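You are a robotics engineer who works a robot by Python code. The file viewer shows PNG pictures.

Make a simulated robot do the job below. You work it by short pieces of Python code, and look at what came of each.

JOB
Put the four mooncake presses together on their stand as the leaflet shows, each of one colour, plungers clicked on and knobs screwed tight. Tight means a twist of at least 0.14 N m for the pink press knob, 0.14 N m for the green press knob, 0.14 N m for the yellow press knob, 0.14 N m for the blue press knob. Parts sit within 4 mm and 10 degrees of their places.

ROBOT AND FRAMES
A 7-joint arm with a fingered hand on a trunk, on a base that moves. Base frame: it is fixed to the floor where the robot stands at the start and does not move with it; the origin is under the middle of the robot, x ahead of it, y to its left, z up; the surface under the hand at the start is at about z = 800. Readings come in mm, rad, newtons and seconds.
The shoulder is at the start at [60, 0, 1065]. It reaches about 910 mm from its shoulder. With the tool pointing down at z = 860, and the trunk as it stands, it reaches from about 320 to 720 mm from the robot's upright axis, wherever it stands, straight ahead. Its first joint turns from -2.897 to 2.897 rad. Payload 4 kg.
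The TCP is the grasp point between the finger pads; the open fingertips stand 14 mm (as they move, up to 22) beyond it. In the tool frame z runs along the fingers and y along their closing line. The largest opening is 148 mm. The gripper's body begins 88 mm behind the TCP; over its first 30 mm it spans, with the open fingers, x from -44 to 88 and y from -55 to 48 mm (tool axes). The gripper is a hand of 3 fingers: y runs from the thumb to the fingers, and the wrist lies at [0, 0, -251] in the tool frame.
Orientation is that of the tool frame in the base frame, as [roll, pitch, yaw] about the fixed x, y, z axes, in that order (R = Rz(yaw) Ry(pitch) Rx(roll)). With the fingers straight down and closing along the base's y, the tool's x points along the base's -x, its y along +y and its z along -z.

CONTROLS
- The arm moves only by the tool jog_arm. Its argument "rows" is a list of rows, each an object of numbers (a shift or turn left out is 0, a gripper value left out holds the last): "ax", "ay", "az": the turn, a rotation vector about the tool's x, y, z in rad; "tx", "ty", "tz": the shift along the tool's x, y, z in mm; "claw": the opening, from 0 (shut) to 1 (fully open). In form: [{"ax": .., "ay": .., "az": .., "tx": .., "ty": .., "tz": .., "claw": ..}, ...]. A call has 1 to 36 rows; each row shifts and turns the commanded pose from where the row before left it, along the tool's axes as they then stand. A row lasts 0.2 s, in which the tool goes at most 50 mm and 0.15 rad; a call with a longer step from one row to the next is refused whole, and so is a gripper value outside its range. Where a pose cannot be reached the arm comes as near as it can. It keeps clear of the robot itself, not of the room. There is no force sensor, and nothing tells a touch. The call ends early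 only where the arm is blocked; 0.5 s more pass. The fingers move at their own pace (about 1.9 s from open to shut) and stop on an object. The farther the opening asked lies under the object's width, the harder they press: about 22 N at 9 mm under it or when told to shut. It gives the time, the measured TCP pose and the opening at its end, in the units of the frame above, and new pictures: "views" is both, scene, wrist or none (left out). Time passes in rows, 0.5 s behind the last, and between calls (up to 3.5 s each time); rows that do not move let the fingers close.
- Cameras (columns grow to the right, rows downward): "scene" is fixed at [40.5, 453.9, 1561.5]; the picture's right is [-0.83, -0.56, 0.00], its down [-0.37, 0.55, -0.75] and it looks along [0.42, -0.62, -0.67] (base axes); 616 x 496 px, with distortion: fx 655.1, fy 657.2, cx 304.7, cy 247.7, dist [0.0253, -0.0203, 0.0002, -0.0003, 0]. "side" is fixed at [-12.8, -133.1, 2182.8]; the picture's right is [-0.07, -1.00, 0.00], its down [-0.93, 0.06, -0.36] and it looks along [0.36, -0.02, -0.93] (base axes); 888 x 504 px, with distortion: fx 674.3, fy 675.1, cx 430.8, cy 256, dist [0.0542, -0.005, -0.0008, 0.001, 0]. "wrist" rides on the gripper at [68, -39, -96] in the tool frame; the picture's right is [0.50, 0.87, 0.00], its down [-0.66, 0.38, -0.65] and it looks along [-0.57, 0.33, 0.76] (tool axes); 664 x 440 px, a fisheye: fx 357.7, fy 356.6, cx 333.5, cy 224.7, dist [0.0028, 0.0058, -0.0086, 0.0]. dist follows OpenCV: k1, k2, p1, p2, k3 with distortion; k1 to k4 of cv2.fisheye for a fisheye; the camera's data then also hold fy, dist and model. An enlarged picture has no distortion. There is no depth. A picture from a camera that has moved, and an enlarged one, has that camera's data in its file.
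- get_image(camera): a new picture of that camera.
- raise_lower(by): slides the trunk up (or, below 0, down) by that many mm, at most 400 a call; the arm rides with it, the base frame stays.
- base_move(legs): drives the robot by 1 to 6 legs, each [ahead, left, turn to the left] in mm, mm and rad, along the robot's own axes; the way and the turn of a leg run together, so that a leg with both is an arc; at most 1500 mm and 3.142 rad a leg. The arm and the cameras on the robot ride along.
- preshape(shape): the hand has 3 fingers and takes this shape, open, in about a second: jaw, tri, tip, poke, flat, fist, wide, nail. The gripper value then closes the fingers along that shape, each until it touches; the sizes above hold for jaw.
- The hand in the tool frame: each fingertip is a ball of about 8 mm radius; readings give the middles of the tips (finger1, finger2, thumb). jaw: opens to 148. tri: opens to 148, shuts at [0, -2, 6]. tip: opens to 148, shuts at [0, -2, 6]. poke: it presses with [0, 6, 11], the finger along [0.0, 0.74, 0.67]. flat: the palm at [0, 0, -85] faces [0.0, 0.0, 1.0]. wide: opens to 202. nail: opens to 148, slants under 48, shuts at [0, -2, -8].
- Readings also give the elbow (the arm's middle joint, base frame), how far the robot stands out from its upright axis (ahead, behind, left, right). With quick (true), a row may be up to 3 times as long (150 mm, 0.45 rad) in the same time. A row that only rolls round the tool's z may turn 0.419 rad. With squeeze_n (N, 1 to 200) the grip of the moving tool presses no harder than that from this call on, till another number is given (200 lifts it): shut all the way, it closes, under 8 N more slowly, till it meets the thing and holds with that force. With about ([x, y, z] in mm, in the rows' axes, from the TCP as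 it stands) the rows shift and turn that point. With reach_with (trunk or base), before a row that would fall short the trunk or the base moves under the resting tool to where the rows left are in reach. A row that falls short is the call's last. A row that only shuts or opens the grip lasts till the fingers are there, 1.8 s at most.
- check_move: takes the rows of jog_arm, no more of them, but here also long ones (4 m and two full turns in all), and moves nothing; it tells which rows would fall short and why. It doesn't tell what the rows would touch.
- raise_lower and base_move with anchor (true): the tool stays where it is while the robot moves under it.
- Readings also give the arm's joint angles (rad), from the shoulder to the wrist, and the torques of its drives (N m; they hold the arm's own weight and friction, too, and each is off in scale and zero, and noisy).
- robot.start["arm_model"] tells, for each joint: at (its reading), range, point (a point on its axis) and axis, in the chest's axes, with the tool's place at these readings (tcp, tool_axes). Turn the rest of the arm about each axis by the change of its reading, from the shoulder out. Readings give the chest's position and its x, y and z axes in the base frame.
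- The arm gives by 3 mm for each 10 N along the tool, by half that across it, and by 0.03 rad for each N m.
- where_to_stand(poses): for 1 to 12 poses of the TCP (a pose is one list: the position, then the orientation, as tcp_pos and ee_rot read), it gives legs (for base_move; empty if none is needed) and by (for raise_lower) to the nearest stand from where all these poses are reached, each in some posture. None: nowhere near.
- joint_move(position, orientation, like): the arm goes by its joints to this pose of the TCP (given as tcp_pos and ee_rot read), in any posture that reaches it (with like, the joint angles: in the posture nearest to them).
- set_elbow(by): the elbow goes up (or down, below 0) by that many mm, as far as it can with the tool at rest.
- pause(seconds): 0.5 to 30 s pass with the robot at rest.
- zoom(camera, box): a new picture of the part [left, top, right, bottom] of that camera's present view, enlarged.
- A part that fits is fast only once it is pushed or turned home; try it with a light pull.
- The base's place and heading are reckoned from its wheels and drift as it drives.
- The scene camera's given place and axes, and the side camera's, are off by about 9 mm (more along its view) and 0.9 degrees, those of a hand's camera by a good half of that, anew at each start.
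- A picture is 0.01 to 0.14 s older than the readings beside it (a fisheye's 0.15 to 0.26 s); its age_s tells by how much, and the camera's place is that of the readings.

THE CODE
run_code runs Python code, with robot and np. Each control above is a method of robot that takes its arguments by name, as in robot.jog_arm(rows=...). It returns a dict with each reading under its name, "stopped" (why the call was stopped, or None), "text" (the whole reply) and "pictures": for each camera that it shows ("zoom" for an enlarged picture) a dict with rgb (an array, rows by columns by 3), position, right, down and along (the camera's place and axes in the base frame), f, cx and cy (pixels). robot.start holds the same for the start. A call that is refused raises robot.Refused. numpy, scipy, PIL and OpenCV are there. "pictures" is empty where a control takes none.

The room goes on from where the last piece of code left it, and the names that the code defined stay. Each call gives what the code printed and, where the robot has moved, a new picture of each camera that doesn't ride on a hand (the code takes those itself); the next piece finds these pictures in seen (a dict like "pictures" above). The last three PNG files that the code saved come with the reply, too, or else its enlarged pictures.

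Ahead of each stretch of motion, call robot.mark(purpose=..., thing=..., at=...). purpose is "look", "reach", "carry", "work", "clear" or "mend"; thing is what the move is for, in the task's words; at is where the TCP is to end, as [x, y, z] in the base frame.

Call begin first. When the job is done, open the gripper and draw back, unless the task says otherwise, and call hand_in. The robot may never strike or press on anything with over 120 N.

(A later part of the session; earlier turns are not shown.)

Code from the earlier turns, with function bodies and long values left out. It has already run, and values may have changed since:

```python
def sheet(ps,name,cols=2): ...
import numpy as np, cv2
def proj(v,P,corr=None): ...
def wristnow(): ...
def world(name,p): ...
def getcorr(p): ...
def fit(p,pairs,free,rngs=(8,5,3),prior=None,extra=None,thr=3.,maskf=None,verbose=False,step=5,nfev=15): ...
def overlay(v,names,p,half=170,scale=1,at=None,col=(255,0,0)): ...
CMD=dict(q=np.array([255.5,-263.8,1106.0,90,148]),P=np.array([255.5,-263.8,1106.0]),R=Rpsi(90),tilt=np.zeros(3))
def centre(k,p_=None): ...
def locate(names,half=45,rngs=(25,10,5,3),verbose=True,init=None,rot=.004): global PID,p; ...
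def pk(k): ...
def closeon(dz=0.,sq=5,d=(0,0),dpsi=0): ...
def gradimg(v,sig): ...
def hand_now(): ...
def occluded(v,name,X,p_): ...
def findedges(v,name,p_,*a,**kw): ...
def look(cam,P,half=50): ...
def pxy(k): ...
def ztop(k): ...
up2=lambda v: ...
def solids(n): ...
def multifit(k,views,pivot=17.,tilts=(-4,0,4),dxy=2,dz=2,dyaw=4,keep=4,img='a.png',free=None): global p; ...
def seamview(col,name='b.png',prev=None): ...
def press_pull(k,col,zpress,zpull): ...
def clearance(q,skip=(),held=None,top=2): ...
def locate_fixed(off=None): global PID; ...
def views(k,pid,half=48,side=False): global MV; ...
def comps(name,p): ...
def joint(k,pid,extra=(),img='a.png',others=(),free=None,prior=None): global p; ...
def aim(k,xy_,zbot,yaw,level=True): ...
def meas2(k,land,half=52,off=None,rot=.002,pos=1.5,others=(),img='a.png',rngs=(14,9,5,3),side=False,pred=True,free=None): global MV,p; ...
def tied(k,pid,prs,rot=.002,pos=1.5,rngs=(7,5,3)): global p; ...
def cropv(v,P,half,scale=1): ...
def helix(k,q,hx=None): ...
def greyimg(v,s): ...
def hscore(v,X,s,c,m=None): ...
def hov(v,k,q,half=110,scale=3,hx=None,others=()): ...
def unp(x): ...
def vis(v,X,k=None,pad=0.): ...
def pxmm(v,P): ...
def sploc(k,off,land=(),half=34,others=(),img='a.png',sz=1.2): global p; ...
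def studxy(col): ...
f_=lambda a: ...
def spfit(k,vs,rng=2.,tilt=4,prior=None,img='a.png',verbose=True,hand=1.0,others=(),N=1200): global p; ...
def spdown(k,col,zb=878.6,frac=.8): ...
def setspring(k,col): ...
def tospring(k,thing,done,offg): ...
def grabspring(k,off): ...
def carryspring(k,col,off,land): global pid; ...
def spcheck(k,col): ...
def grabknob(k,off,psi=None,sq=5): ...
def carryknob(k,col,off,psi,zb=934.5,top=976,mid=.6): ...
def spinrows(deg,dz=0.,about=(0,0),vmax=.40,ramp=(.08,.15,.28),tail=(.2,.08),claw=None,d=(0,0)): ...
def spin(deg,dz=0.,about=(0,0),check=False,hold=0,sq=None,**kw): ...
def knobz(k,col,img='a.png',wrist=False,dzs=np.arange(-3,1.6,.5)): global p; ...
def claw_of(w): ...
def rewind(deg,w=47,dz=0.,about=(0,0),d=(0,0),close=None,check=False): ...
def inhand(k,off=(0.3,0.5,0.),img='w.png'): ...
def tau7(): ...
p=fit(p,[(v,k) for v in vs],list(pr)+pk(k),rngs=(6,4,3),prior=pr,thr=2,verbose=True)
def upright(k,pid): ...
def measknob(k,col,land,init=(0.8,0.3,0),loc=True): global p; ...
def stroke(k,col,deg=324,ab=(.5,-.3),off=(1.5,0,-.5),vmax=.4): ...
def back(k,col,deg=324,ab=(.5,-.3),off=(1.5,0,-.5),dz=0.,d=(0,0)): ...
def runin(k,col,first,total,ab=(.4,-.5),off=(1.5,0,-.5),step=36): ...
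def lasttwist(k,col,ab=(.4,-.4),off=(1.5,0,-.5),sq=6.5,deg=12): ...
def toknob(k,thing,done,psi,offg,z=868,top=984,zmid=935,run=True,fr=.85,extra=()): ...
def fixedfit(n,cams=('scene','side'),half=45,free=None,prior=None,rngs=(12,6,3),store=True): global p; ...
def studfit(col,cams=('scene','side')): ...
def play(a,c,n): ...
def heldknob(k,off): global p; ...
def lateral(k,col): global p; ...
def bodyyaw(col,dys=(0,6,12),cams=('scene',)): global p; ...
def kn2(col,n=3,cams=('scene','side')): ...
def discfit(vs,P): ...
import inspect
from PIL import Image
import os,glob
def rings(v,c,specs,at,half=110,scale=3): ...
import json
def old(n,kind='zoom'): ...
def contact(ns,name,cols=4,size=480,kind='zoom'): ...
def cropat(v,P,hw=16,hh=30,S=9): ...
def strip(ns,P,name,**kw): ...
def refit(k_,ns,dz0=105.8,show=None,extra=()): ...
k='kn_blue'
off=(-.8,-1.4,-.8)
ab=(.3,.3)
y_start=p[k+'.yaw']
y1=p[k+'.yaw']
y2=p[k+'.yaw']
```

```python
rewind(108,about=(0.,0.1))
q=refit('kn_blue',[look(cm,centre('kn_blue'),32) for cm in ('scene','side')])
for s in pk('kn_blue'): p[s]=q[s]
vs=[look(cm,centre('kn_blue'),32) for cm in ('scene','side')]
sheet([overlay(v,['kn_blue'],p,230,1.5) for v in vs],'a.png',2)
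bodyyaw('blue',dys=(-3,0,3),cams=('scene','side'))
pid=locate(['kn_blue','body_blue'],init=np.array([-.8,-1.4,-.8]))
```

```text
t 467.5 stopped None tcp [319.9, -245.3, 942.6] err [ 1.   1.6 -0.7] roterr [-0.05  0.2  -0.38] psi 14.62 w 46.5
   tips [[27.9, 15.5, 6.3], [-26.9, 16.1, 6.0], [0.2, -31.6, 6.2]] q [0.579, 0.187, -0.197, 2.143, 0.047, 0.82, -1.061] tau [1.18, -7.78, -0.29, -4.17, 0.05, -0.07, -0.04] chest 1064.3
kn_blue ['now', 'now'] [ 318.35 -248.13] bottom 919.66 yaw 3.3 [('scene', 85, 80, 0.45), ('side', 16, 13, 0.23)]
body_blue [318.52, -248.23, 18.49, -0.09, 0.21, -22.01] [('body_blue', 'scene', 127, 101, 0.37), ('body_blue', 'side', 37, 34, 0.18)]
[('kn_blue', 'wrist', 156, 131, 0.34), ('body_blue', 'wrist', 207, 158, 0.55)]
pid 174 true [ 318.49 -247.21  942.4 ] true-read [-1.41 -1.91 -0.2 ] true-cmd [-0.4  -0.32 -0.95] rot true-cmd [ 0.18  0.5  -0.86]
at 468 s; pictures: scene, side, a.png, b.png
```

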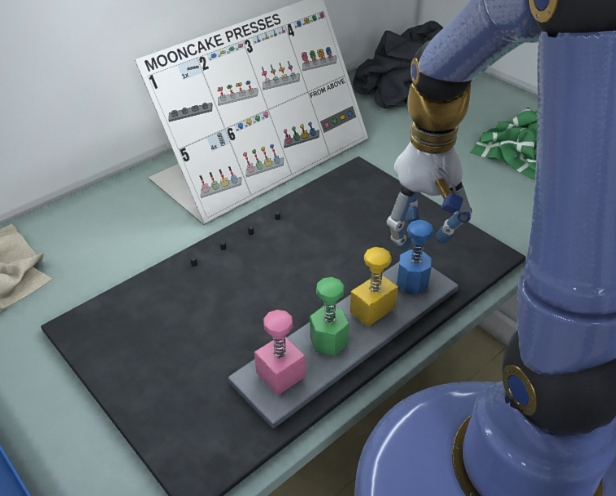

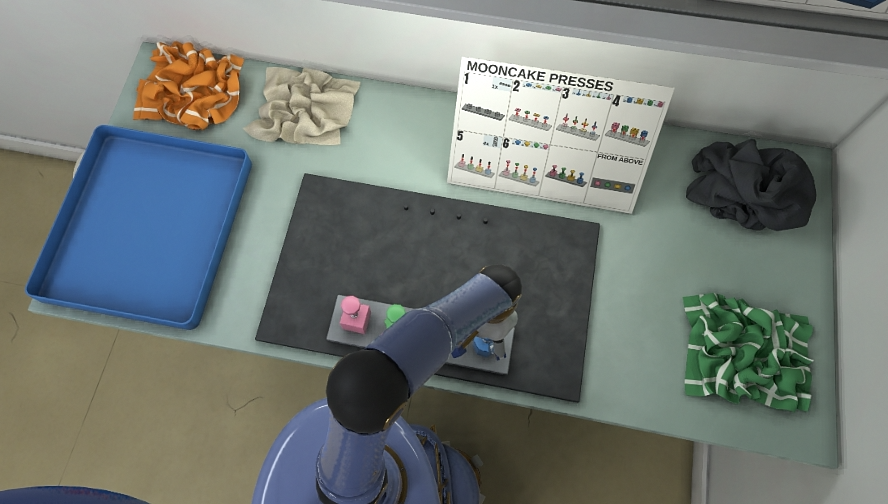

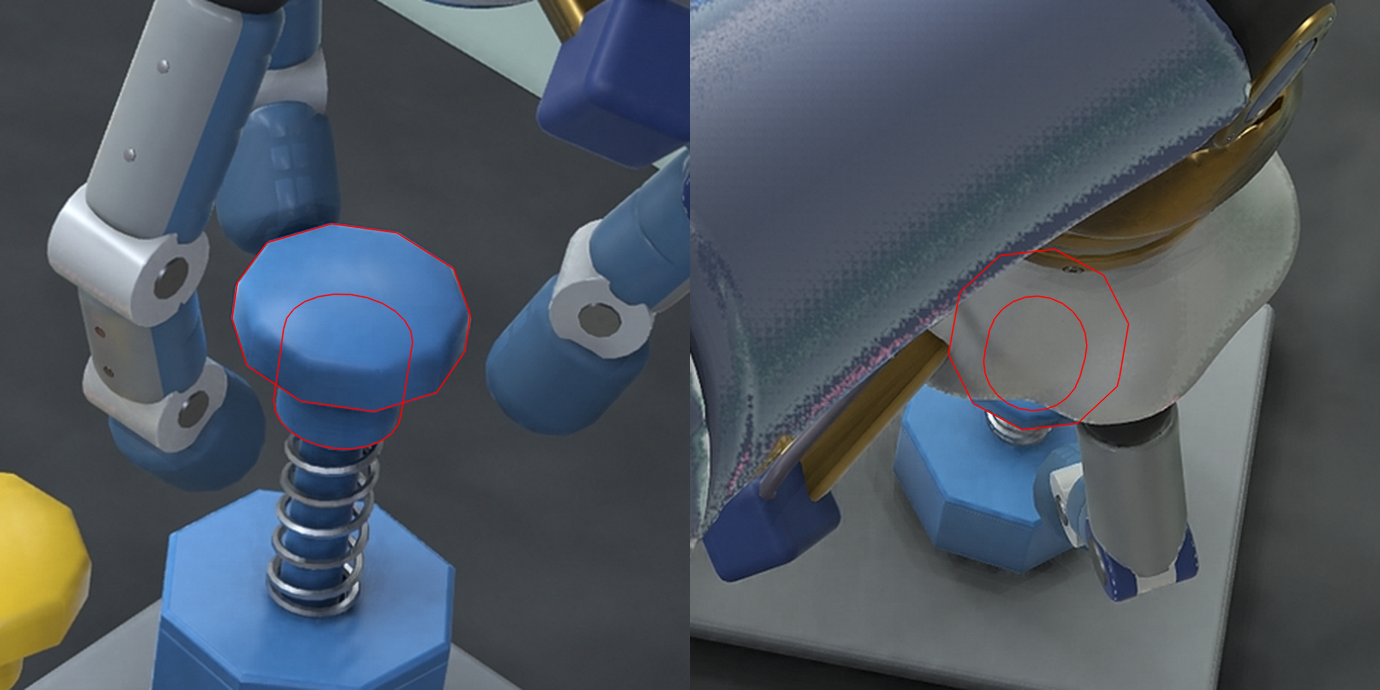

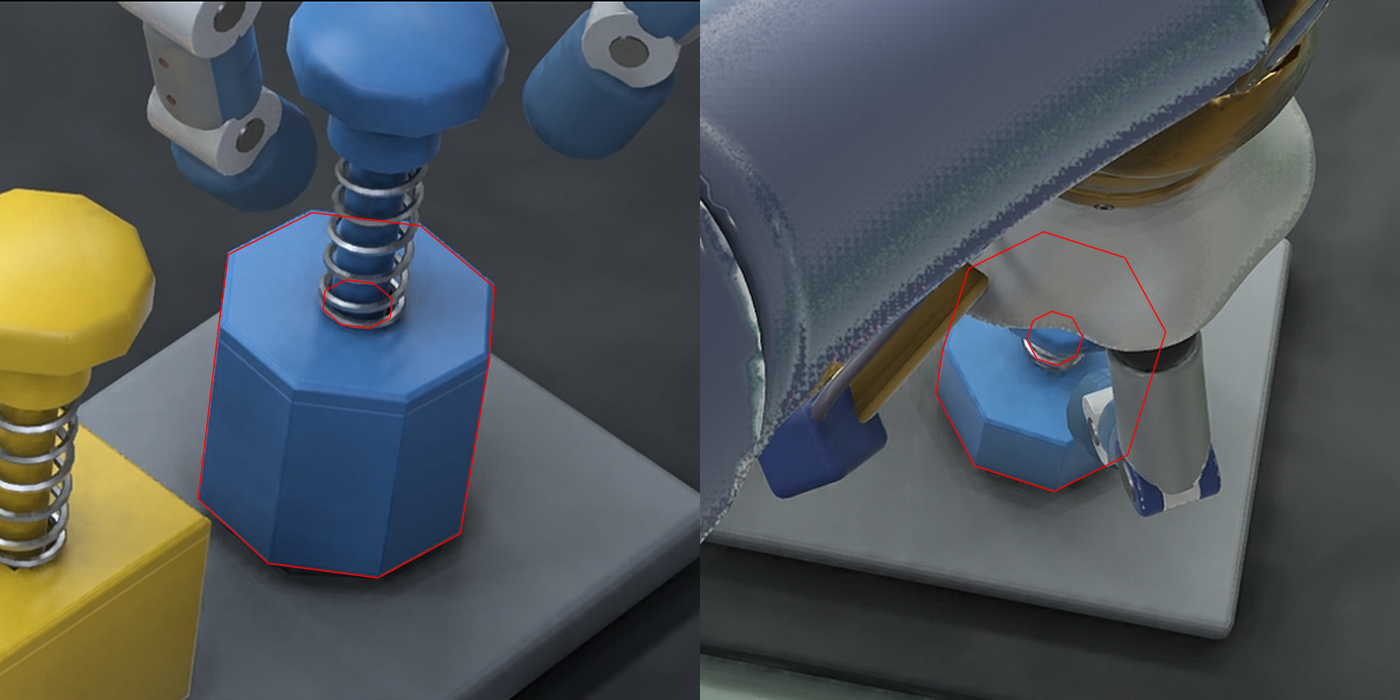

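```python
fs=sorted([f for f in os.listdir('pics') if f.endswith('.json')],key=lambda f:int(f.split('_')[0]))
out=[]
for f in fs:
    n=int(f.split('_')[0])
    if n>1473:
        j=json.load(open('pics/'+f)); P_=np.array(j['position']); cam='scene' if abs(P_[2]-1561.5)<5 else 'side' if P_[2]>2000 else 'wrist'
        v=dict(j); v['cam']=cam
        tag=''
        if 'zoom' in f:
            W,H=Image.open('pics/'+f.replace('json','png')).size
            for a in ('right','down','along'): v[a]=np.array(v[a])
            ds={nm:np.linalg.norm(proj(v,centre(nm),getcorr(p))-[W/2,H/2]) for nm in [a+'_'+c for a in ('kn','body') for c in ('pink','green','yellow','blue')]}
            tag=min(ds,key=ds.get)
        out.append('%d%s:%s%s'%(n,'z' if 'zoom' in f else '',cam[:2],'/'+tag if tag else ''))
print(' '.join(out))
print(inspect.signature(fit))
```

```text
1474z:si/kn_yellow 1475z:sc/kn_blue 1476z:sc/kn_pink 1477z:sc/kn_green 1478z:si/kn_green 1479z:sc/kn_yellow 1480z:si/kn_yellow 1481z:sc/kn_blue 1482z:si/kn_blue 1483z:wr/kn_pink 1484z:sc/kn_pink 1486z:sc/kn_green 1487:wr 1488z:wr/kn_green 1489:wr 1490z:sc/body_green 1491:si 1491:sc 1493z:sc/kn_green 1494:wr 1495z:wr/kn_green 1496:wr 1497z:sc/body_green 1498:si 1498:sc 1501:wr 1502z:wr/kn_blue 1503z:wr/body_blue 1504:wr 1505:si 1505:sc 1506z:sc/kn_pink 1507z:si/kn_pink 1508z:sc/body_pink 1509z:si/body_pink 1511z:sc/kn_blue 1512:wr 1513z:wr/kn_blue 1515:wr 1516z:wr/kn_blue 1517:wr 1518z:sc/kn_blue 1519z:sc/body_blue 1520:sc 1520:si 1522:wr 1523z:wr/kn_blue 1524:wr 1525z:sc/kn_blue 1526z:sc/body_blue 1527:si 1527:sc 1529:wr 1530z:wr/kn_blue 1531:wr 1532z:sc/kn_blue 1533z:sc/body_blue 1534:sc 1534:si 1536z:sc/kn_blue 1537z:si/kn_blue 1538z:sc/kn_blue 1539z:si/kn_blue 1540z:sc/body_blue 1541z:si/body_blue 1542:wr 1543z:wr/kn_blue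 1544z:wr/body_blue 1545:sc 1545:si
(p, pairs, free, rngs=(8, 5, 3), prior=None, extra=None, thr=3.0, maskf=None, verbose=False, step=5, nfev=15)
at 468 s; pictures: none, as the robot has not moved
```

```python
def jointfit(prs,pid_,yk,yb,col='blue'):
    k_='kn_'+col; b_='body_'+col; q=dict(p); q[k_+'.yaw']=yk; q[b_+'.yaw']=yb; q[k_+'.dz']=105.8; q[b_+'.dz']=18.6
    for s in ('.rx','.ry'): q[k_+s]=q[b_+s]=0.
    P=[]
    for n,nm in prs:
        v=old(n) if isinstance(n,int) else n
        if v['cam']=='wrist': v['pid']=pid_
        P.append((v,nm+'_'+col))
    dp=['dp%d_%d'%(pid_,i) for i in range(6)]
    pr={a:(q[a],.01 if i<3 else 3) for i,a in enumerate(dp)}; pr[b_+'.dz']=(18.6,.02); pr[b_+'.rx']=(0,.3); pr[b_+'.ry']=(0,.3)
    q=fit(q,P,dp+[k_+s for s in ('.x','.y','.dz','.yaw')]+pk(b_),rngs=(14,7,4,3),thr=2,prior=pr)
    print('knob',np.round([q[k_+'.x'],q[k_+'.y'],q['zmat']+q[k_+'.dz'],q[k_+'.yaw']%36],2),'body',np.round([q[s] for s in pk(b_)],2),[i[1:] for i in q['_info']])
    return q
qa=jointfit([(1502,'kn'),(1503,'body'),(1481,'kn'),(1481,'body')],169,14.3,-10.9)
qa=jointfit([(1502,'kn'),(1503,'body'),(1481,'kn'),(1481,'body'),(1482,'kn'),(1482,'body')],169,14.3,-10.9)
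qb=jointfit([(1543,'kn'),(1544,'body'),(1536,'kn'),(1536,'body')],174,3.3,-22)
qb=jointfit([(1543,'kn'),(1544,'body'),(1536,'kn'),(1540,'body'),(1541,'body')],174,3.3,-22)
qg=jointfit([(1465,'kn'),(1466,'body'),(1477,'kn'),(1477,'body')],166,17.7,41.1,'green')
```

```text
knob [ 318.15 -248.37  919.6    14.03] body [ 3.1864e+02 -2.4882e+02  1.8600e+01  1.0000e-02  4.1000e-01 -9.6300e+00] [('wrist', 154, 130, 0.47), ('wrist', 237, 217, 0.27), ('scene', 83, 79, 0.39), ('scene', 84, 75, 0.21)]
knob [ 318.12 -248.27  919.65   13.86] body [ 3.1848e+02 -2.4828e+02  1.8620e+01  2.4000e-01  4.7000e-01 -9.9500e+00] [('wrist', 152, 143, 0.47), ('wrist', 234, 216, 0.26), ('scene', 83, 80, 0.4), ('scene', 81, 49, 0.77), ('side', 57, 53, 0.23), ('side', 71, 60, 0.44)]
knob [ 318.45 -248.36  919.52    3.15] body [ 318.57 -248.78   18.6     0.37    0.63  -21.55] [('wrist', 153, 134, 0.51), ('wrist', 242, 221, 0.34), ('scene', 83, 73, 0.4), ('scene', 84, 75, 0.25)]
knob [ 318.37 -248.22  919.59    2.67] body [ 318.41 -248.04   18.6     0.65    0.65  -22.03] [('wrist', 152, 137, 0.37), ('wrist', 242, 221, 0.35), ('scene', 83, 76, 0.47), ('scene', 147, 104, 0.62), ('side', 47, 39, 0.52)]
knob [363.92 -73.54 919.22  17.77] body [ 3.6413e+02 -7.3850e+01  1.8600e+01  3.4000e-01  2.0000e-01  4.1240e+01] [('wrist', 149, 126, 0.31), ('wrist', 255, 226, 0.18), ('scene', 82, 78, 0.29), ('scene', 101, 87, 0.34)]
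at 468 s; pictures: none, as the robot has not moved
```

```python
robot.mark(purpose='work',thing='blue press knob',at=[float(CMD['q'][0]),float(CMD['q'][1]-1),float(CMD['q'][2]+.5)])
p[k+'.yaw']=-32.7
closeon(0.5,6.5,d=(0.,-1.0))
off=(-.4,-.3,-.95)
knobz(k,'blue',img=None); t_,rel0=inhand(k,off=off,img=None); y_start=p[k+'.yaw']; w0=wristnow()
spin(20,0,about=(.2,.3),vmax=.1,ramp=(.05,),tail=(.06,.03))
p[k+'.yaw']=y_start-6
inhand(k,off=off); knobz(k,'blue'); bodyyaw('blue',dys=(-3,0,3))
print('from',y_start,'to',p[k+'.yaw'],'twist',tau7()+.07)
```

```text
t 468.8 stopped None tcp [318.4, -247.8, 943.3] err [-0.5  0.1 -0.5] roterr [ 0.02  0.16 -0.38] psi 14.62 w 33.7
   tips [[21.0, 11.6, 6.2], [-21.3, 13.0, 5.9], [0.3, -23.6, 6.1]] q [0.583, 0.188, -0.199, 2.14, 0.049, 0.82, -1.065] tau [0.85, -7.96, -0.62, -4.01, -0.06, -0.07, -0.06] chest 1064.2
kn_blue scene: bottom 919.57 yaw -32.5 slip 0.2 xy [-0.17 -0.07] [('kn_blue', 'scene', 58, 53, 0.47)]
wrist: knob in hand [ 0.26  0.6  22.85] yaw against hand -11.2 [('kn_blue', 'wrist', 136, 119, 0.59)]
t 470.3 stopped None tcp [318.8, -247.7, 943.1] err [-0.   0.1 -0.7] roterr [-0.03  0.32  0.08] psi -4.92 w 33.2
   tips [[21.0, 8.4, 5.4], [-19.8, 13.1, 5.9], [0.3, -23.6, 6.1]] q [0.541, 0.19, -0.241, 2.138, 0.058, 0.826, -0.73] tau [0.97, -8.24, -1.13, -4.18, 0.1, 0.0, 0.23] chest 1064.3
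wrist: knob in hand [ 0.57  0.19 23.14] yaw against hand 7.4 [('kn_blue', 'wrist', 125, 95, 0.52)]
kn_blue scene: bottom 919.43 yaw -33.0 slip 5.6 xy [-0.15 -0.06] [('kn_blue', 'scene', 64, 60, 0.54)]
body_blue [318.43, -247.99, 18.73, -0.12, 0.26, -22.08] [('body_blue', 'scene', 127, 101, 0.3)]
from -32.53348634449392 to -32.951708329893464 twist 0.30000000000000004
at 470 s; pictures: scene, side, w.png, a.png, b.png
```

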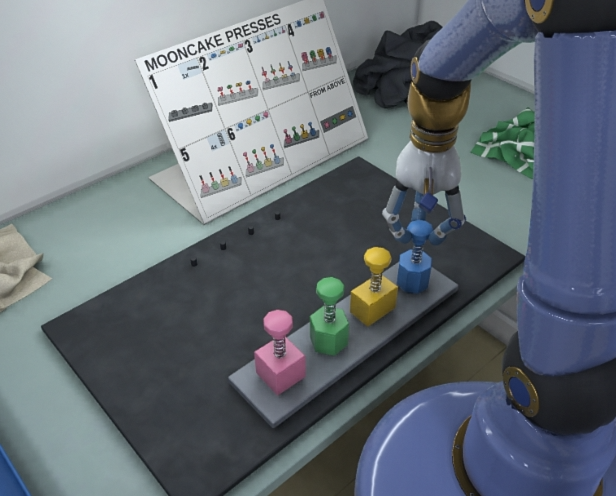

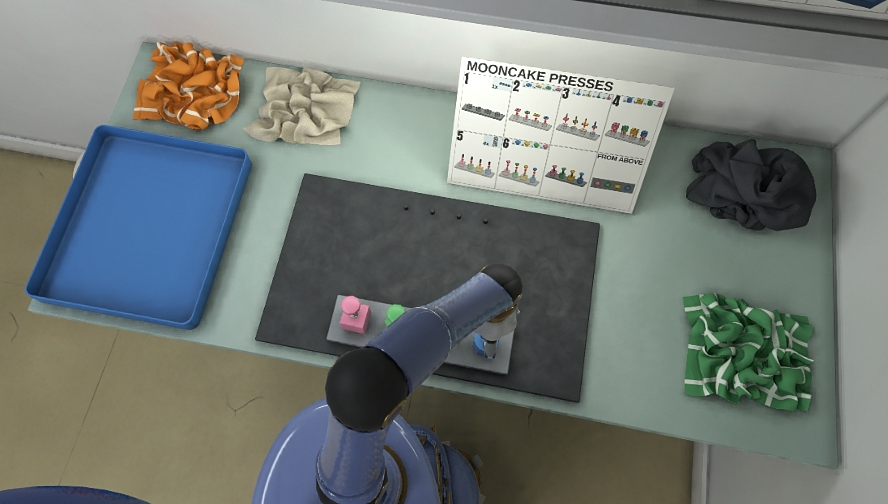

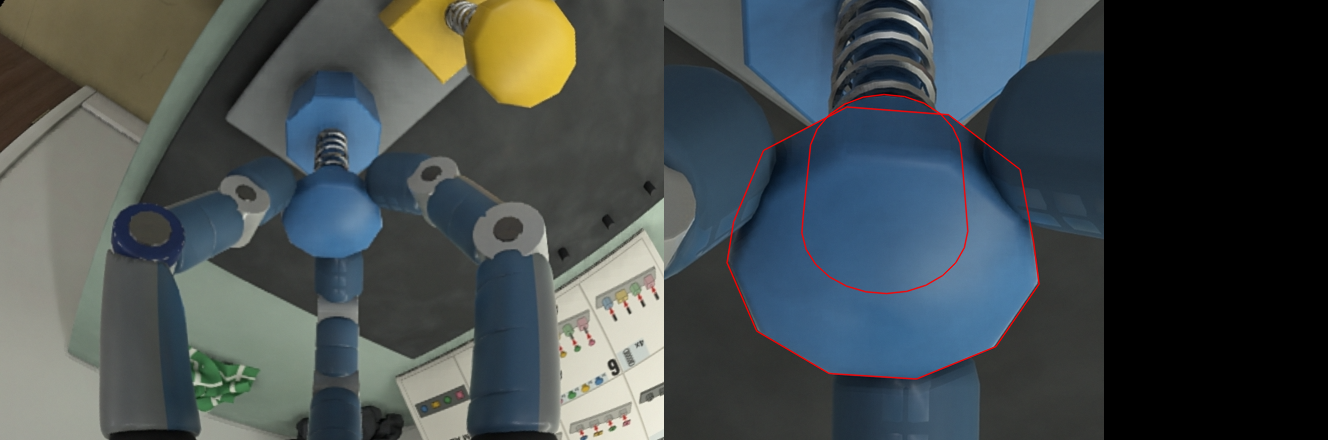

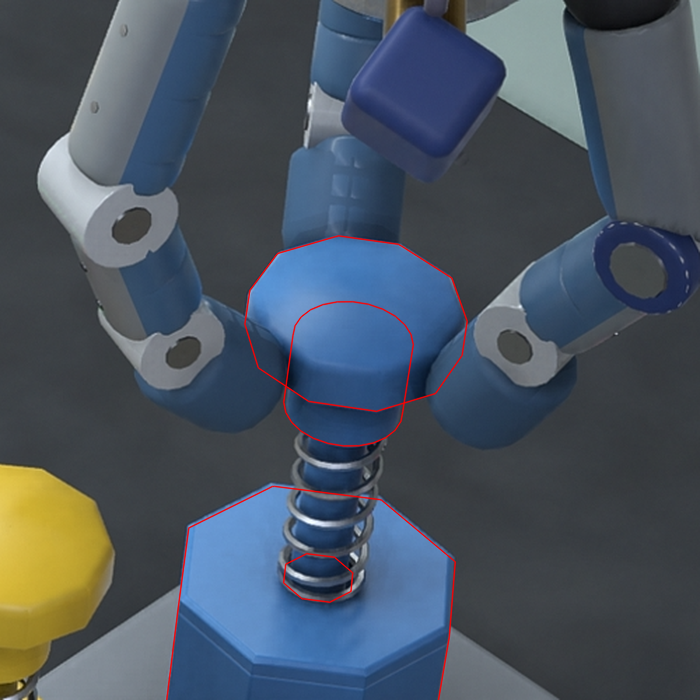

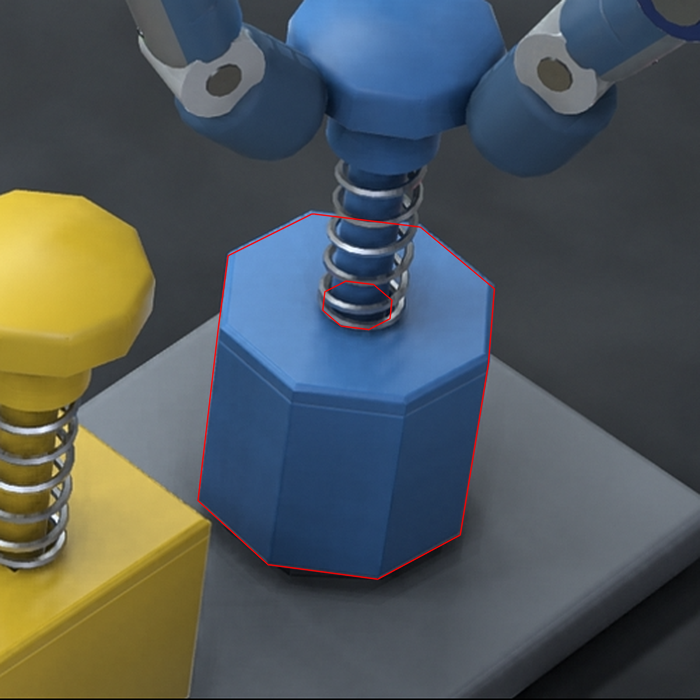

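```python
def diffh(col,kv,bv,yk,yb):
    k_='kn_'+col; b_='body_'+col; q=dict(p); q[k_+'.yaw']=yk; q[b_+'.yaw']=yb; q[k_+'.dz']=105.8; q[b_+'.dz']=18.6
    for s in ('.rx','.ry'): q[k_+s]=q[b_+s]=0.
    g=lambda n: old(n) if isinstance(n,int) else n
    P=[(g(n),k_) for n in kv]+[(g(n),b_) for n in bv]
    q=fit(q,P,[a+s for a in (k_,b_) for s in ('.x','.y','.dz','.yaw')],rngs=(12,6,4,3),thr=2,step=3)
    print(col,'knob',np.round([q[k_+'.x'],q[k_+'.y'],q['zmat']+q[k_+'.dz']],2).tolist(),'body',np.round([q[b_+'.x'],q[b_+'.y'],q['zmat']+q[b_+'.dz'],q[b_+'.yaw']],2).tolist(),'diff',round(q[k_+'.dz']-q[b_+'.dz'],2),[i[2:] for i in q['_info']])
    return q
diffh('pink',[1506,1507],[1508,1509],3.4,73.1)
diffh('green',[1458,1459],[1460,1461],17.7,41.1)
diffh('yellow',[1479,1480],[1479,1480],7.2,74.7)
diffh('blue',[1481,1482],[1481,1482],14.3,-10.9)
contact([1354,1355,1356,1357,1358,1359,1360,1361,1436,1437,1438,1439,1440,1441,1442,1443],'a.png',size=300,cols=6)
```

```text
pink knob [386.52, 13.77, 919.75] body [386.69, 13.79, 831.98, 73.15] diff 87.77 [(160, 159, 0.27), (96, 91, 0.23), (362, 250, 0.38), (176, 151, 0.23)]
green knob [363.85, -73.45, 919.39] body [363.85, -73.43, 832.85, 41.16] diff 86.54 [(152, 149, 0.23), (93, 86, 0.23), (304, 208, 0.46), (142, 130, 0.2)]
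yellow knob [341.04, -161.51, 919.28] body [341.18, -161.19, 832.94, 74.4] diff 86.34 [(102, 99, 0.34), (96, 94, 0.25), (136, 89, 0.46), (175, 163, 0.18)]
blue knob [318.12, -248.27, 919.65] body [318.52, -248.1, 833.1, -9.3] diff 86.55 [(133, 129, 0.39), (97, 86, 0.2), (144, 121, 0.31), (122, 107, 0.27)]
at 470 s; pictures: a.png
```

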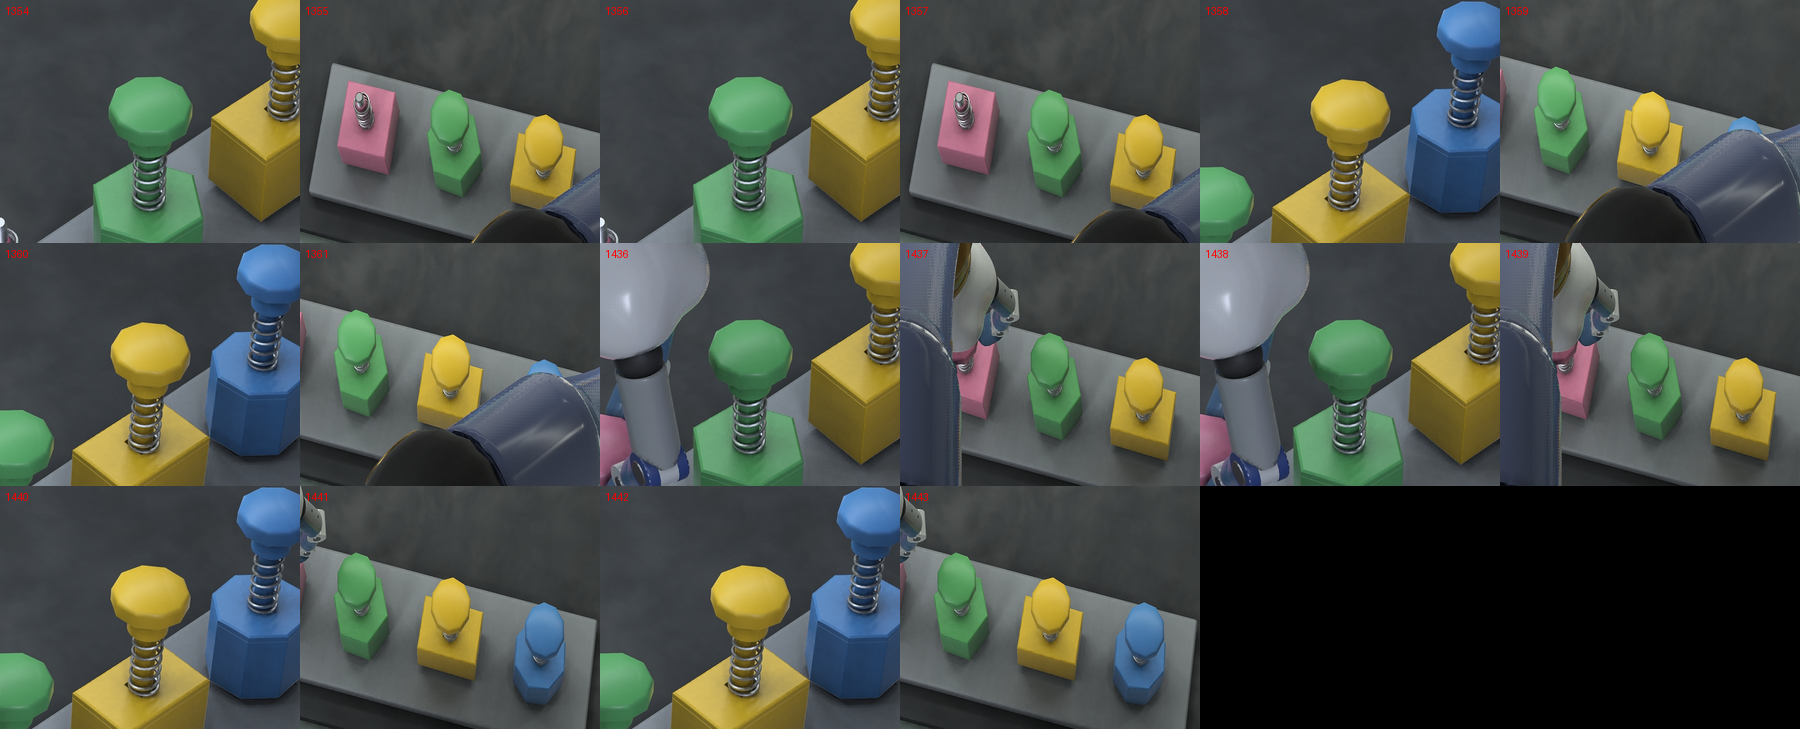

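```python
def covers(n,nm,m=15):
    try: v=old(n)
    except Exception: return None
    if v['cam']=='wrist': return None
    V=np.concatenate([a for a,_ in world(nm,p)]); u=proj(v,V,getcorr(p)); H,W=v['rgb'].shape[:2]
    return v['cam'] if (u.min()>m and u[:,0].max()<W-m and u[:,1].max()<H-m) else None
zs=[int(f.split('_')[0]) for f in fs if 'zoom' in f and int(f.split('_')[0])>880]
COV={c_:[(n,covers(n,'body_'+c_,3)) for n in zs] for c_ in ('pink','green','yellow','blue')}
for c_ in COV:
    COV[c_]=[(n,cm) for n,cm in COV[c_] if cm]; print(c_,' '.join('%d%s'%(n,cm[:2]) for n,cm in COV[c_]))
```

```text
pink 986si 988si 1096si 1098sc 1251si 1252sc 1253si 1257si 1259si 1266si 1355si 1357si 1437si 1439si 1459si 1461si 1468si 1469sc 1470si 1478si 1507si 1508sc 1509si
green 986si 988si 990si 1096si 1187si 1214si 1251si 1253si 1256sc 1257si 1259si 1265sc 1266si 1355si 1357si 1359si 1361si 1379si 1437si 1439si 1441si 1443si 1459si 1460sc 1461si 1468si 1470si 1474si 1478si 1480si 1490sc 1497sc 1507si 1509si
yellow 988si 990si 992si 1097si 1187si 1188sc 1214si 1215sc 1251si 1255si 1257si 1261si 1262sc 1263sc 1266si 1355si 1357si 1359si 1361si 1379si 1381si 1383si 1437si 1439si 1441si 1443si 1445si 1447si 1459si 1461si 1474si 1478si 1480si 1482si 1537si 1539si 1541si
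blue 990si 992si 1097si 1099sc 1187si 1214si 1254sc 1255si 1261si 1331sc 1338sc 1339sc 1340sc 1346sc 1359si 1361si 1379si 1381si 1383si 1441si 1443si 1445si 1447si 1474si 1480si 1482si 1519sc 1526sc 1533sc 1537si 1539si 1540sc 1541si
at 470 s; pictures: none, as the robot has not moved
```

```python
def bodyh(col,ns,yb,tilt=False,hfree=False):
    b_='body_'+col; q=dict(p); q[b_+'.yaw']=yb; q[b_+'.dz']=18.8; q[b_+'.rx']=q[b_+'.ry']=0.
    vs=[old(n) if isinstance(n,int) else n for n in ns]
    q=fit(q,[(v,b_) for v in vs],[b_+s for s in ('.x','.y','.dz','.yaw')]+([b_+'.rx',b_+'.ry'] if tilt else [])+(['h_body'] if hfree else []),rngs=(12,6,4,3),thr=2,step=3)
    print(col,ns,np.round([q[s] for s in pk(b_)],2).tolist(),'bottom',round(q['zmat']+q[b_+'.dz'],2),'top',round(q['zmat']+q[b_+'.dz']+q['h_body'],2),[i[2:] for i in q['_info']]); return q,vs
for hf in (False,True):
    bodyh('pink',[1252,1253],75,hfree=hf); qp,vp=bodyh('pink',[1508,1509],73,hfree=hf)
    bodyh('green',[1256,1257],41,hfree=hf); qg,vg=bodyh('green',[1460,1461],41,hfree=hf)
    qy,vy_=bodyh('yellow',[1262,1261],74.5,hfree=hf)
    qb,vb=bodyh('blue',[1254,1255],-14.5,hfree=hf)
sheet([overlay(vp[0],['body_pink'],qp,200,2.2),overlay(vg[0],['body_green'],qg,200,2.2)],'a.png',2)
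```

```text
pink [1252, 1253] [387.2, 13.12, 18.35, 0.0, 0.0, 75.85] bottom 832.1 top 877.35 [(349, 239, 0.46), (227, 189, 0.25)]
pink [1508, 1509] [386.69, 13.79, 18.23, 0.0, 0.0, 73.15] bottom 831.98 top 877.23 [(362, 250, 0.38), (176, 151, 0.23)]
green [1256, 1257] [363.88, -73.44, 18.54, 0.0, 0.0, 41.12] bottom 832.29 top 877.54 [(302, 221, 0.42), (138, 114, 0.27)]
green [1460, 1461] [363.85, -73.43, 19.1, 0.0, 0.0, 41.16] bottom 832.85 top 878.1 [(304, 208, 0.46), (142, 130, 0.2)]
yellow [1262, 1261] [340.28, -159.07, 21.23, 0.0, 0.0, 74.49] bottom 834.98 top 880.22 [(329, 254, 0.29), (28, 15, 0.94)]
blue [1254, 1255] [319.62, -248.09, 18.27, 0.0, 0.0, -15.14] bottom 832.02 top 877.27 [(258, 183, 0.43), (141, 127, 0.24)]
pink [1252, 1253] [387.18, 13.08, 18.24, 0.0, 0.0, 75.83] bottom 831.99 top 877.95 [(344, 264, 0.27), (229, 180, 0.29)]
pink [1508, 1509] [386.69, 13.76, 18.2, 0.0, 0.0, 73.15] bottom 831.95 top 877.94 [(363, 276, 0.22), (175, 148, 0.26)]
green [1256, 1257] [363.93, -73.44, 18.37, 0.0, 0.0, 41.2] bottom 832.12 top 878.17 [(299, 268, 0.16), (138, 113, 0.26)]
green [1460, 1461] [363.88, -73.45, 18.51, 0.0, 0.0, 41.19] bottom 832.27 top 878.28 [(300, 269, 0.18), (141, 129, 0.2)]
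yellow [1262, 1261] [341.05, -160.72, 19.1, 0.0, 0.0, 74.5] bottom 832.85 top 878.53 [(332, 255, 0.24), (29, 14, 1.04)]
blue [1254, 1255] [319.59, -248.03, 18.24, 0.0, 0.0, -14.9] bottom 831.99 top 878.15 [(250, 232, 0.22), (142, 128, 0.12)]
at 470 s; pictures: a.png
```

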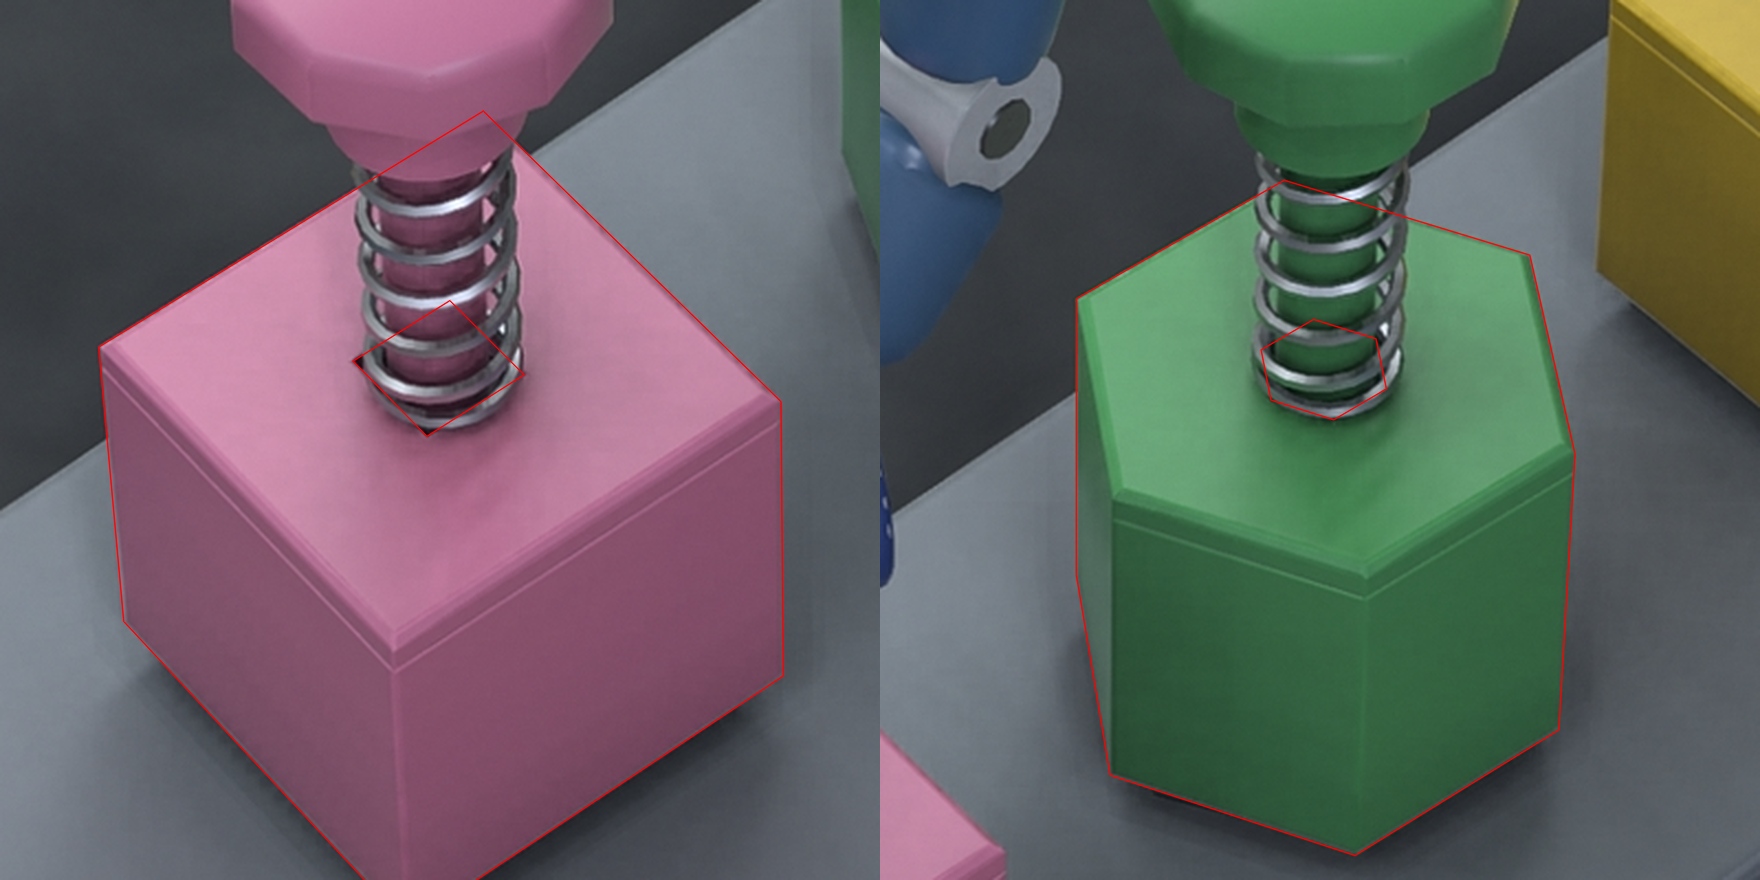

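```python
y1=p[k+'.yaw']
lasttwist(k,'blue',ab=(.2,.3),off=off,sq=7,deg=12)
bodyyaw('blue',dys=(-3,0,3)); print('turned',y1-p[k+'.yaw'])
```

```text
t 471.6 stopped None tcp [319.2, -247.4, 943.4] err [ 0.4  0.3 -0.4] roterr [0.13 0.24 0.11] psi -16.89 w 32.7
   tips [[20.0, 11.1, 6.3], [-20.4, 14.8, 6.0], [0.3, -23.6, 6.1]] q [0.515, 0.19, -0.267, 2.136, 0.065, 0.826, -0.529] tau [0.75, -7.36, -1.51, -3.76, 0.16, 0.17, 0.27] chest 1064.3
wrist: knob in hand [ 0.19 -0.07 23.33] yaw against hand 17.5 [('kn_blue', 'wrist', 133, 100, 0.39)]
kn_blue scene: bottom 919.15 yaw -32.8 slip 0.2 xy [-0.25 -0.1 ] [('kn_blue', 'scene', 62, 59, 0.57)]
twist about 0.34 N m
body_blue [318.55, -247.91, 18.59, 0.25, 0.07, -21.62] [('body_blue', 'scene', 127, 99, 0.37)]
turned -0.1797081421777733
at 472 s; pictures: scene, side, w.png, a.png, b.png
```

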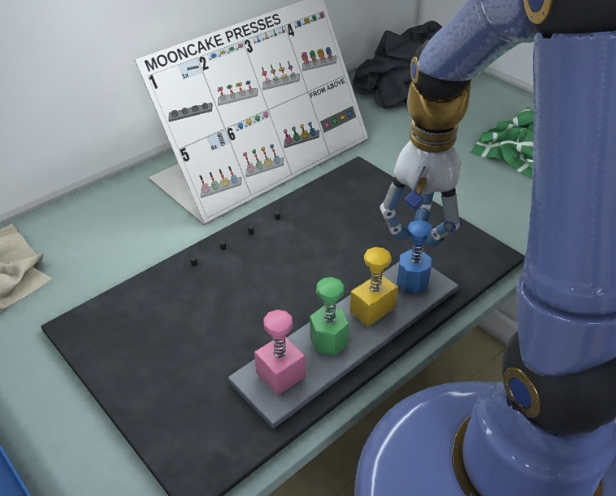

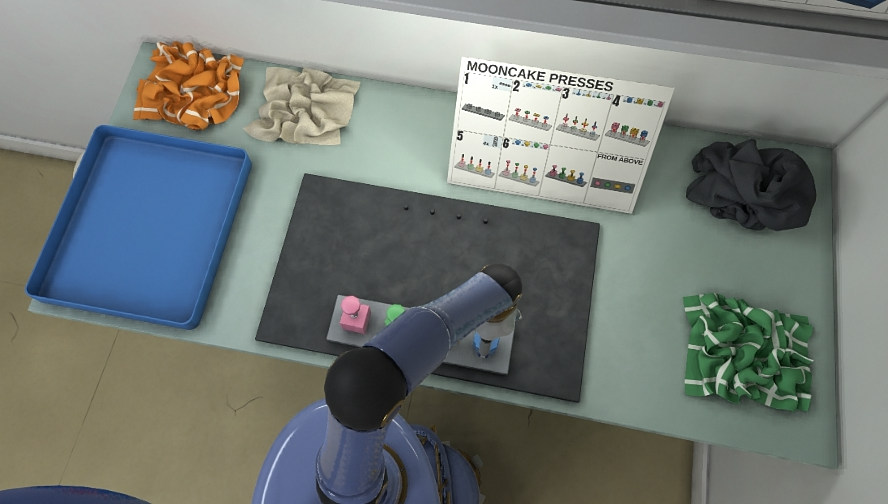

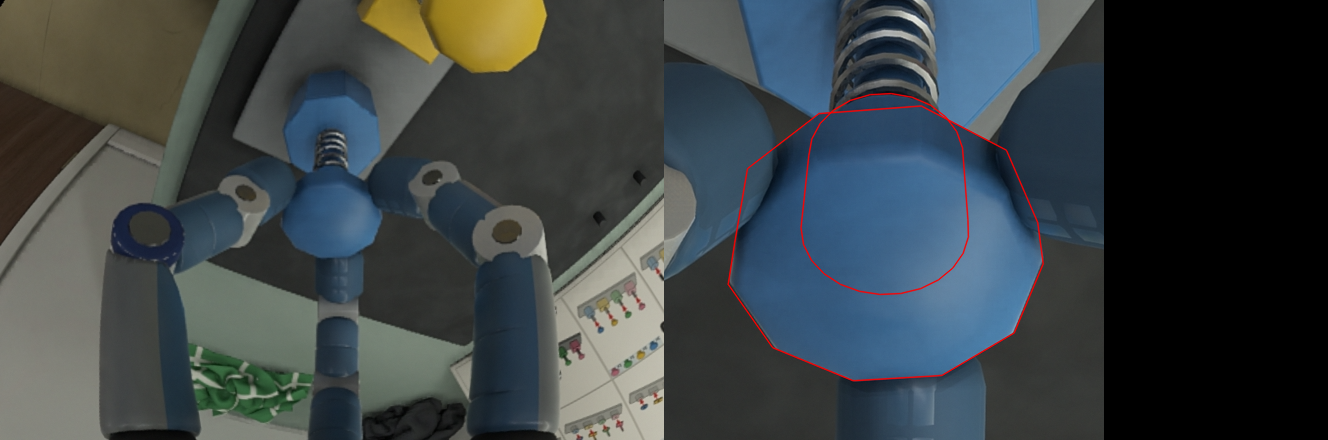

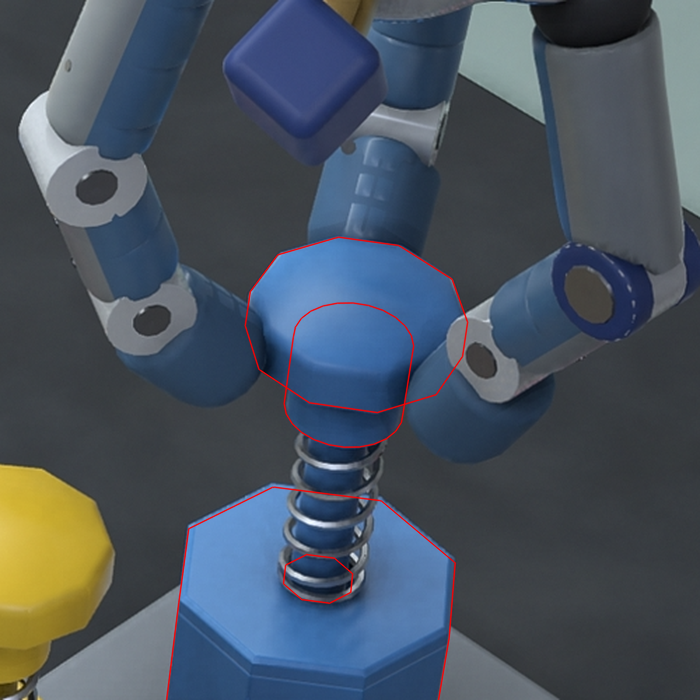

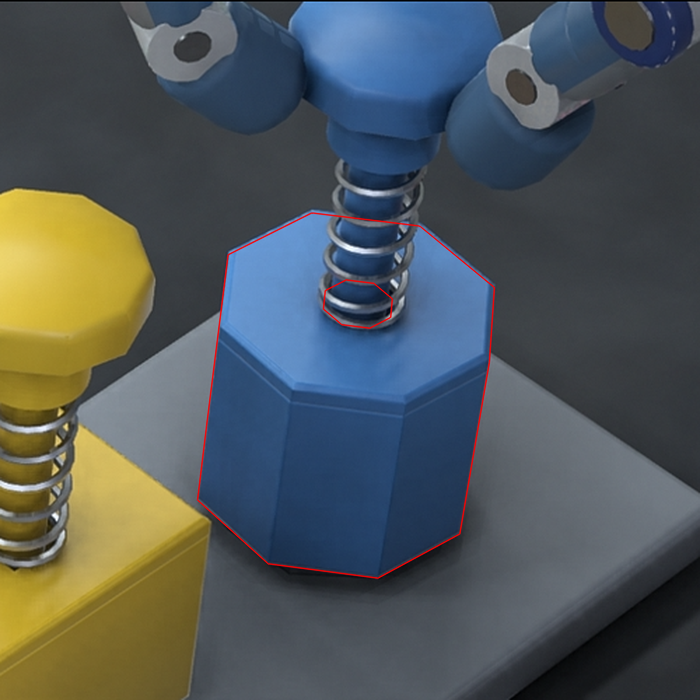

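```python
robot.mark(purpose='work',thing='blue press',at=[float(v) for v in CMD['q'][:3]])
y1=p[k+'.yaw']
spin(-16,0,about=(.2,.3),vmax=.07,ramp=(.04,),tail=(.04,.02))
p[k+'.yaw']+=7
inhand(k,off=off); knobz(k,'blue'); bodyyaw('blue',dys=(0,4,8)); print('knob eased by',p[k+'.yaw']-y1,'twist',tau7()+.07)
```

```text
t 473.2 stopped None tcp [318.5, -247.6, 943.5] err [-0.3  0.2 -0.3] roterr [ 0.    0.21 -0.31] psi -1.31 w 32.7
   tips [[17.3, 12.5, 4.3], [-23.2, 10.9, 6.2], [-0.2, -24.8, 6.5]] q [0.548, 0.188, -0.234, 2.138, 0.056, 0.824, -0.792] tau [0.62, -7.46, -0.88, -3.24, -0.32, -0.13, -0.05] chest 1064.3
wrist: knob in hand [-2.24 -0.25 24.13] yaw against hand 6.7 [('kn_blue', 'wrist', 127, 107, 0.32)]
kn_blue scene: bottom 916.52 yaw -35.4 slip -9.6 xy [0.08 0.03] [('kn_blue', 'scene', 18, 15, 0.35)]
body_blue [318.78, -248.04, 18.75, 0.78, -0.65, -19.87] [('body_blue', 'scene', 124, 91, 0.27)]
knob eased by -2.5852691546211517 twist 0.020000000000000004
at 473 s; pictures: scene, side, w.png, a.png, b.png
```

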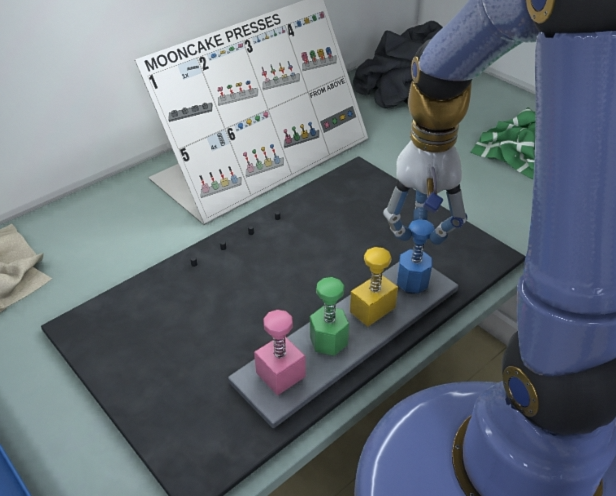

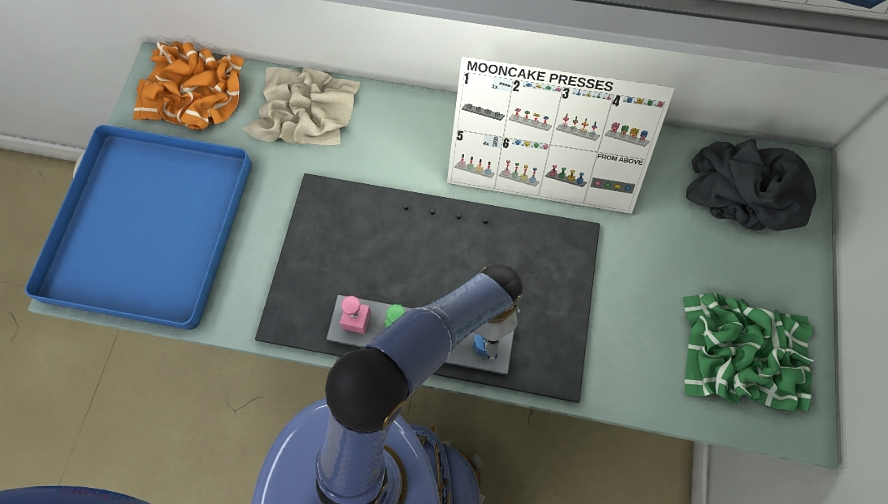

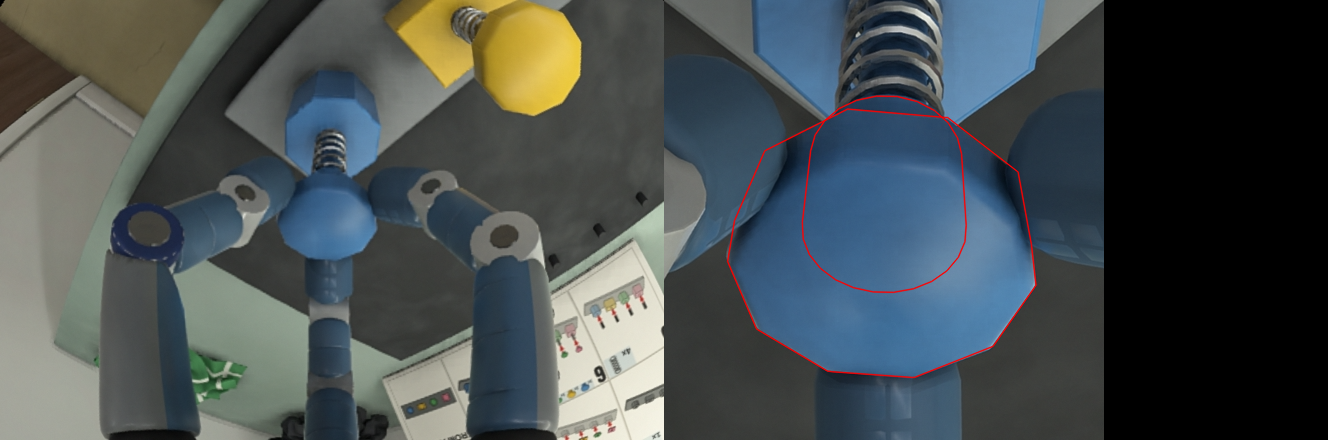

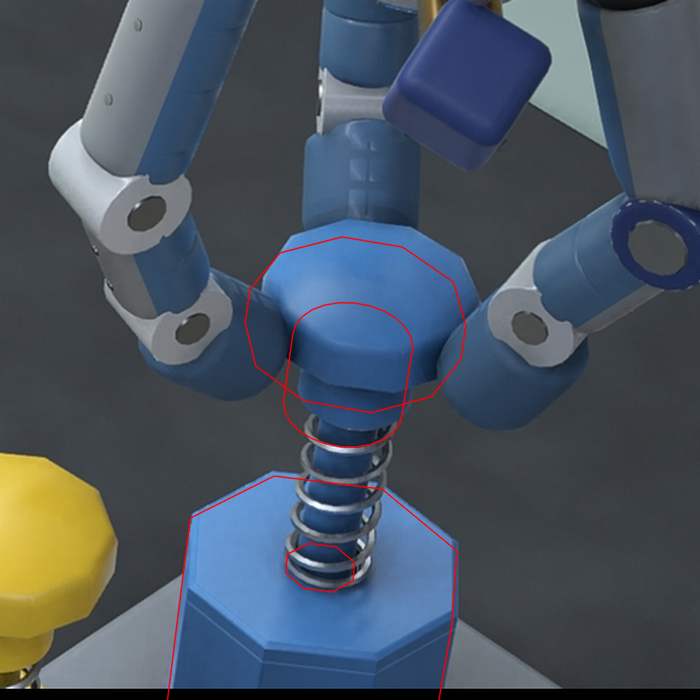

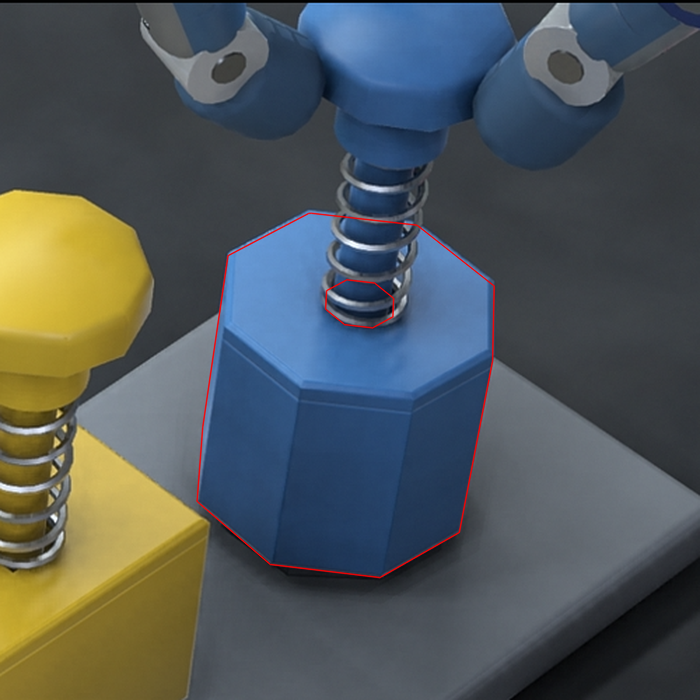

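```python
p[k+'.x'],p[k+'.y'],p[k+'.dz'],p[k+'.yaw']=317.2,-249.7,106.0,-29
def knobfree(k,dz=105.9):
    v=look('scene',centre(k),40); best=None
    for dy in (-6,0,6):
        q=dict(p); q[k+'.yaw']+=dy; q[k+'.dz']=dz
        q=fit(q,[(v,k)],[k+'.x',k+'.y',k+'.yaw'],rngs=(14,7,3),thr=2); n=q['_info'][0][3]-20*(q['_info'][0][4] or 3)
        if best is None or n>best[0]: best=(n,q)
    q=best[1]; print(k,[round(float(q[s]),2) for s in pk(k)],q['_info'])
    for s in pk(k): p[s]=q[s]
    sheet([overlay(v,[k],p,250,1.4)],'a.png',1)
knobfree(k)
```

```text
kn_blue [317.59, -250.46, 105.9, 0.0, 0.0, -30.99] [('kn_blue', 'scene', 63, 52, 0.39)]
at 473 s; pictures: a.png
```

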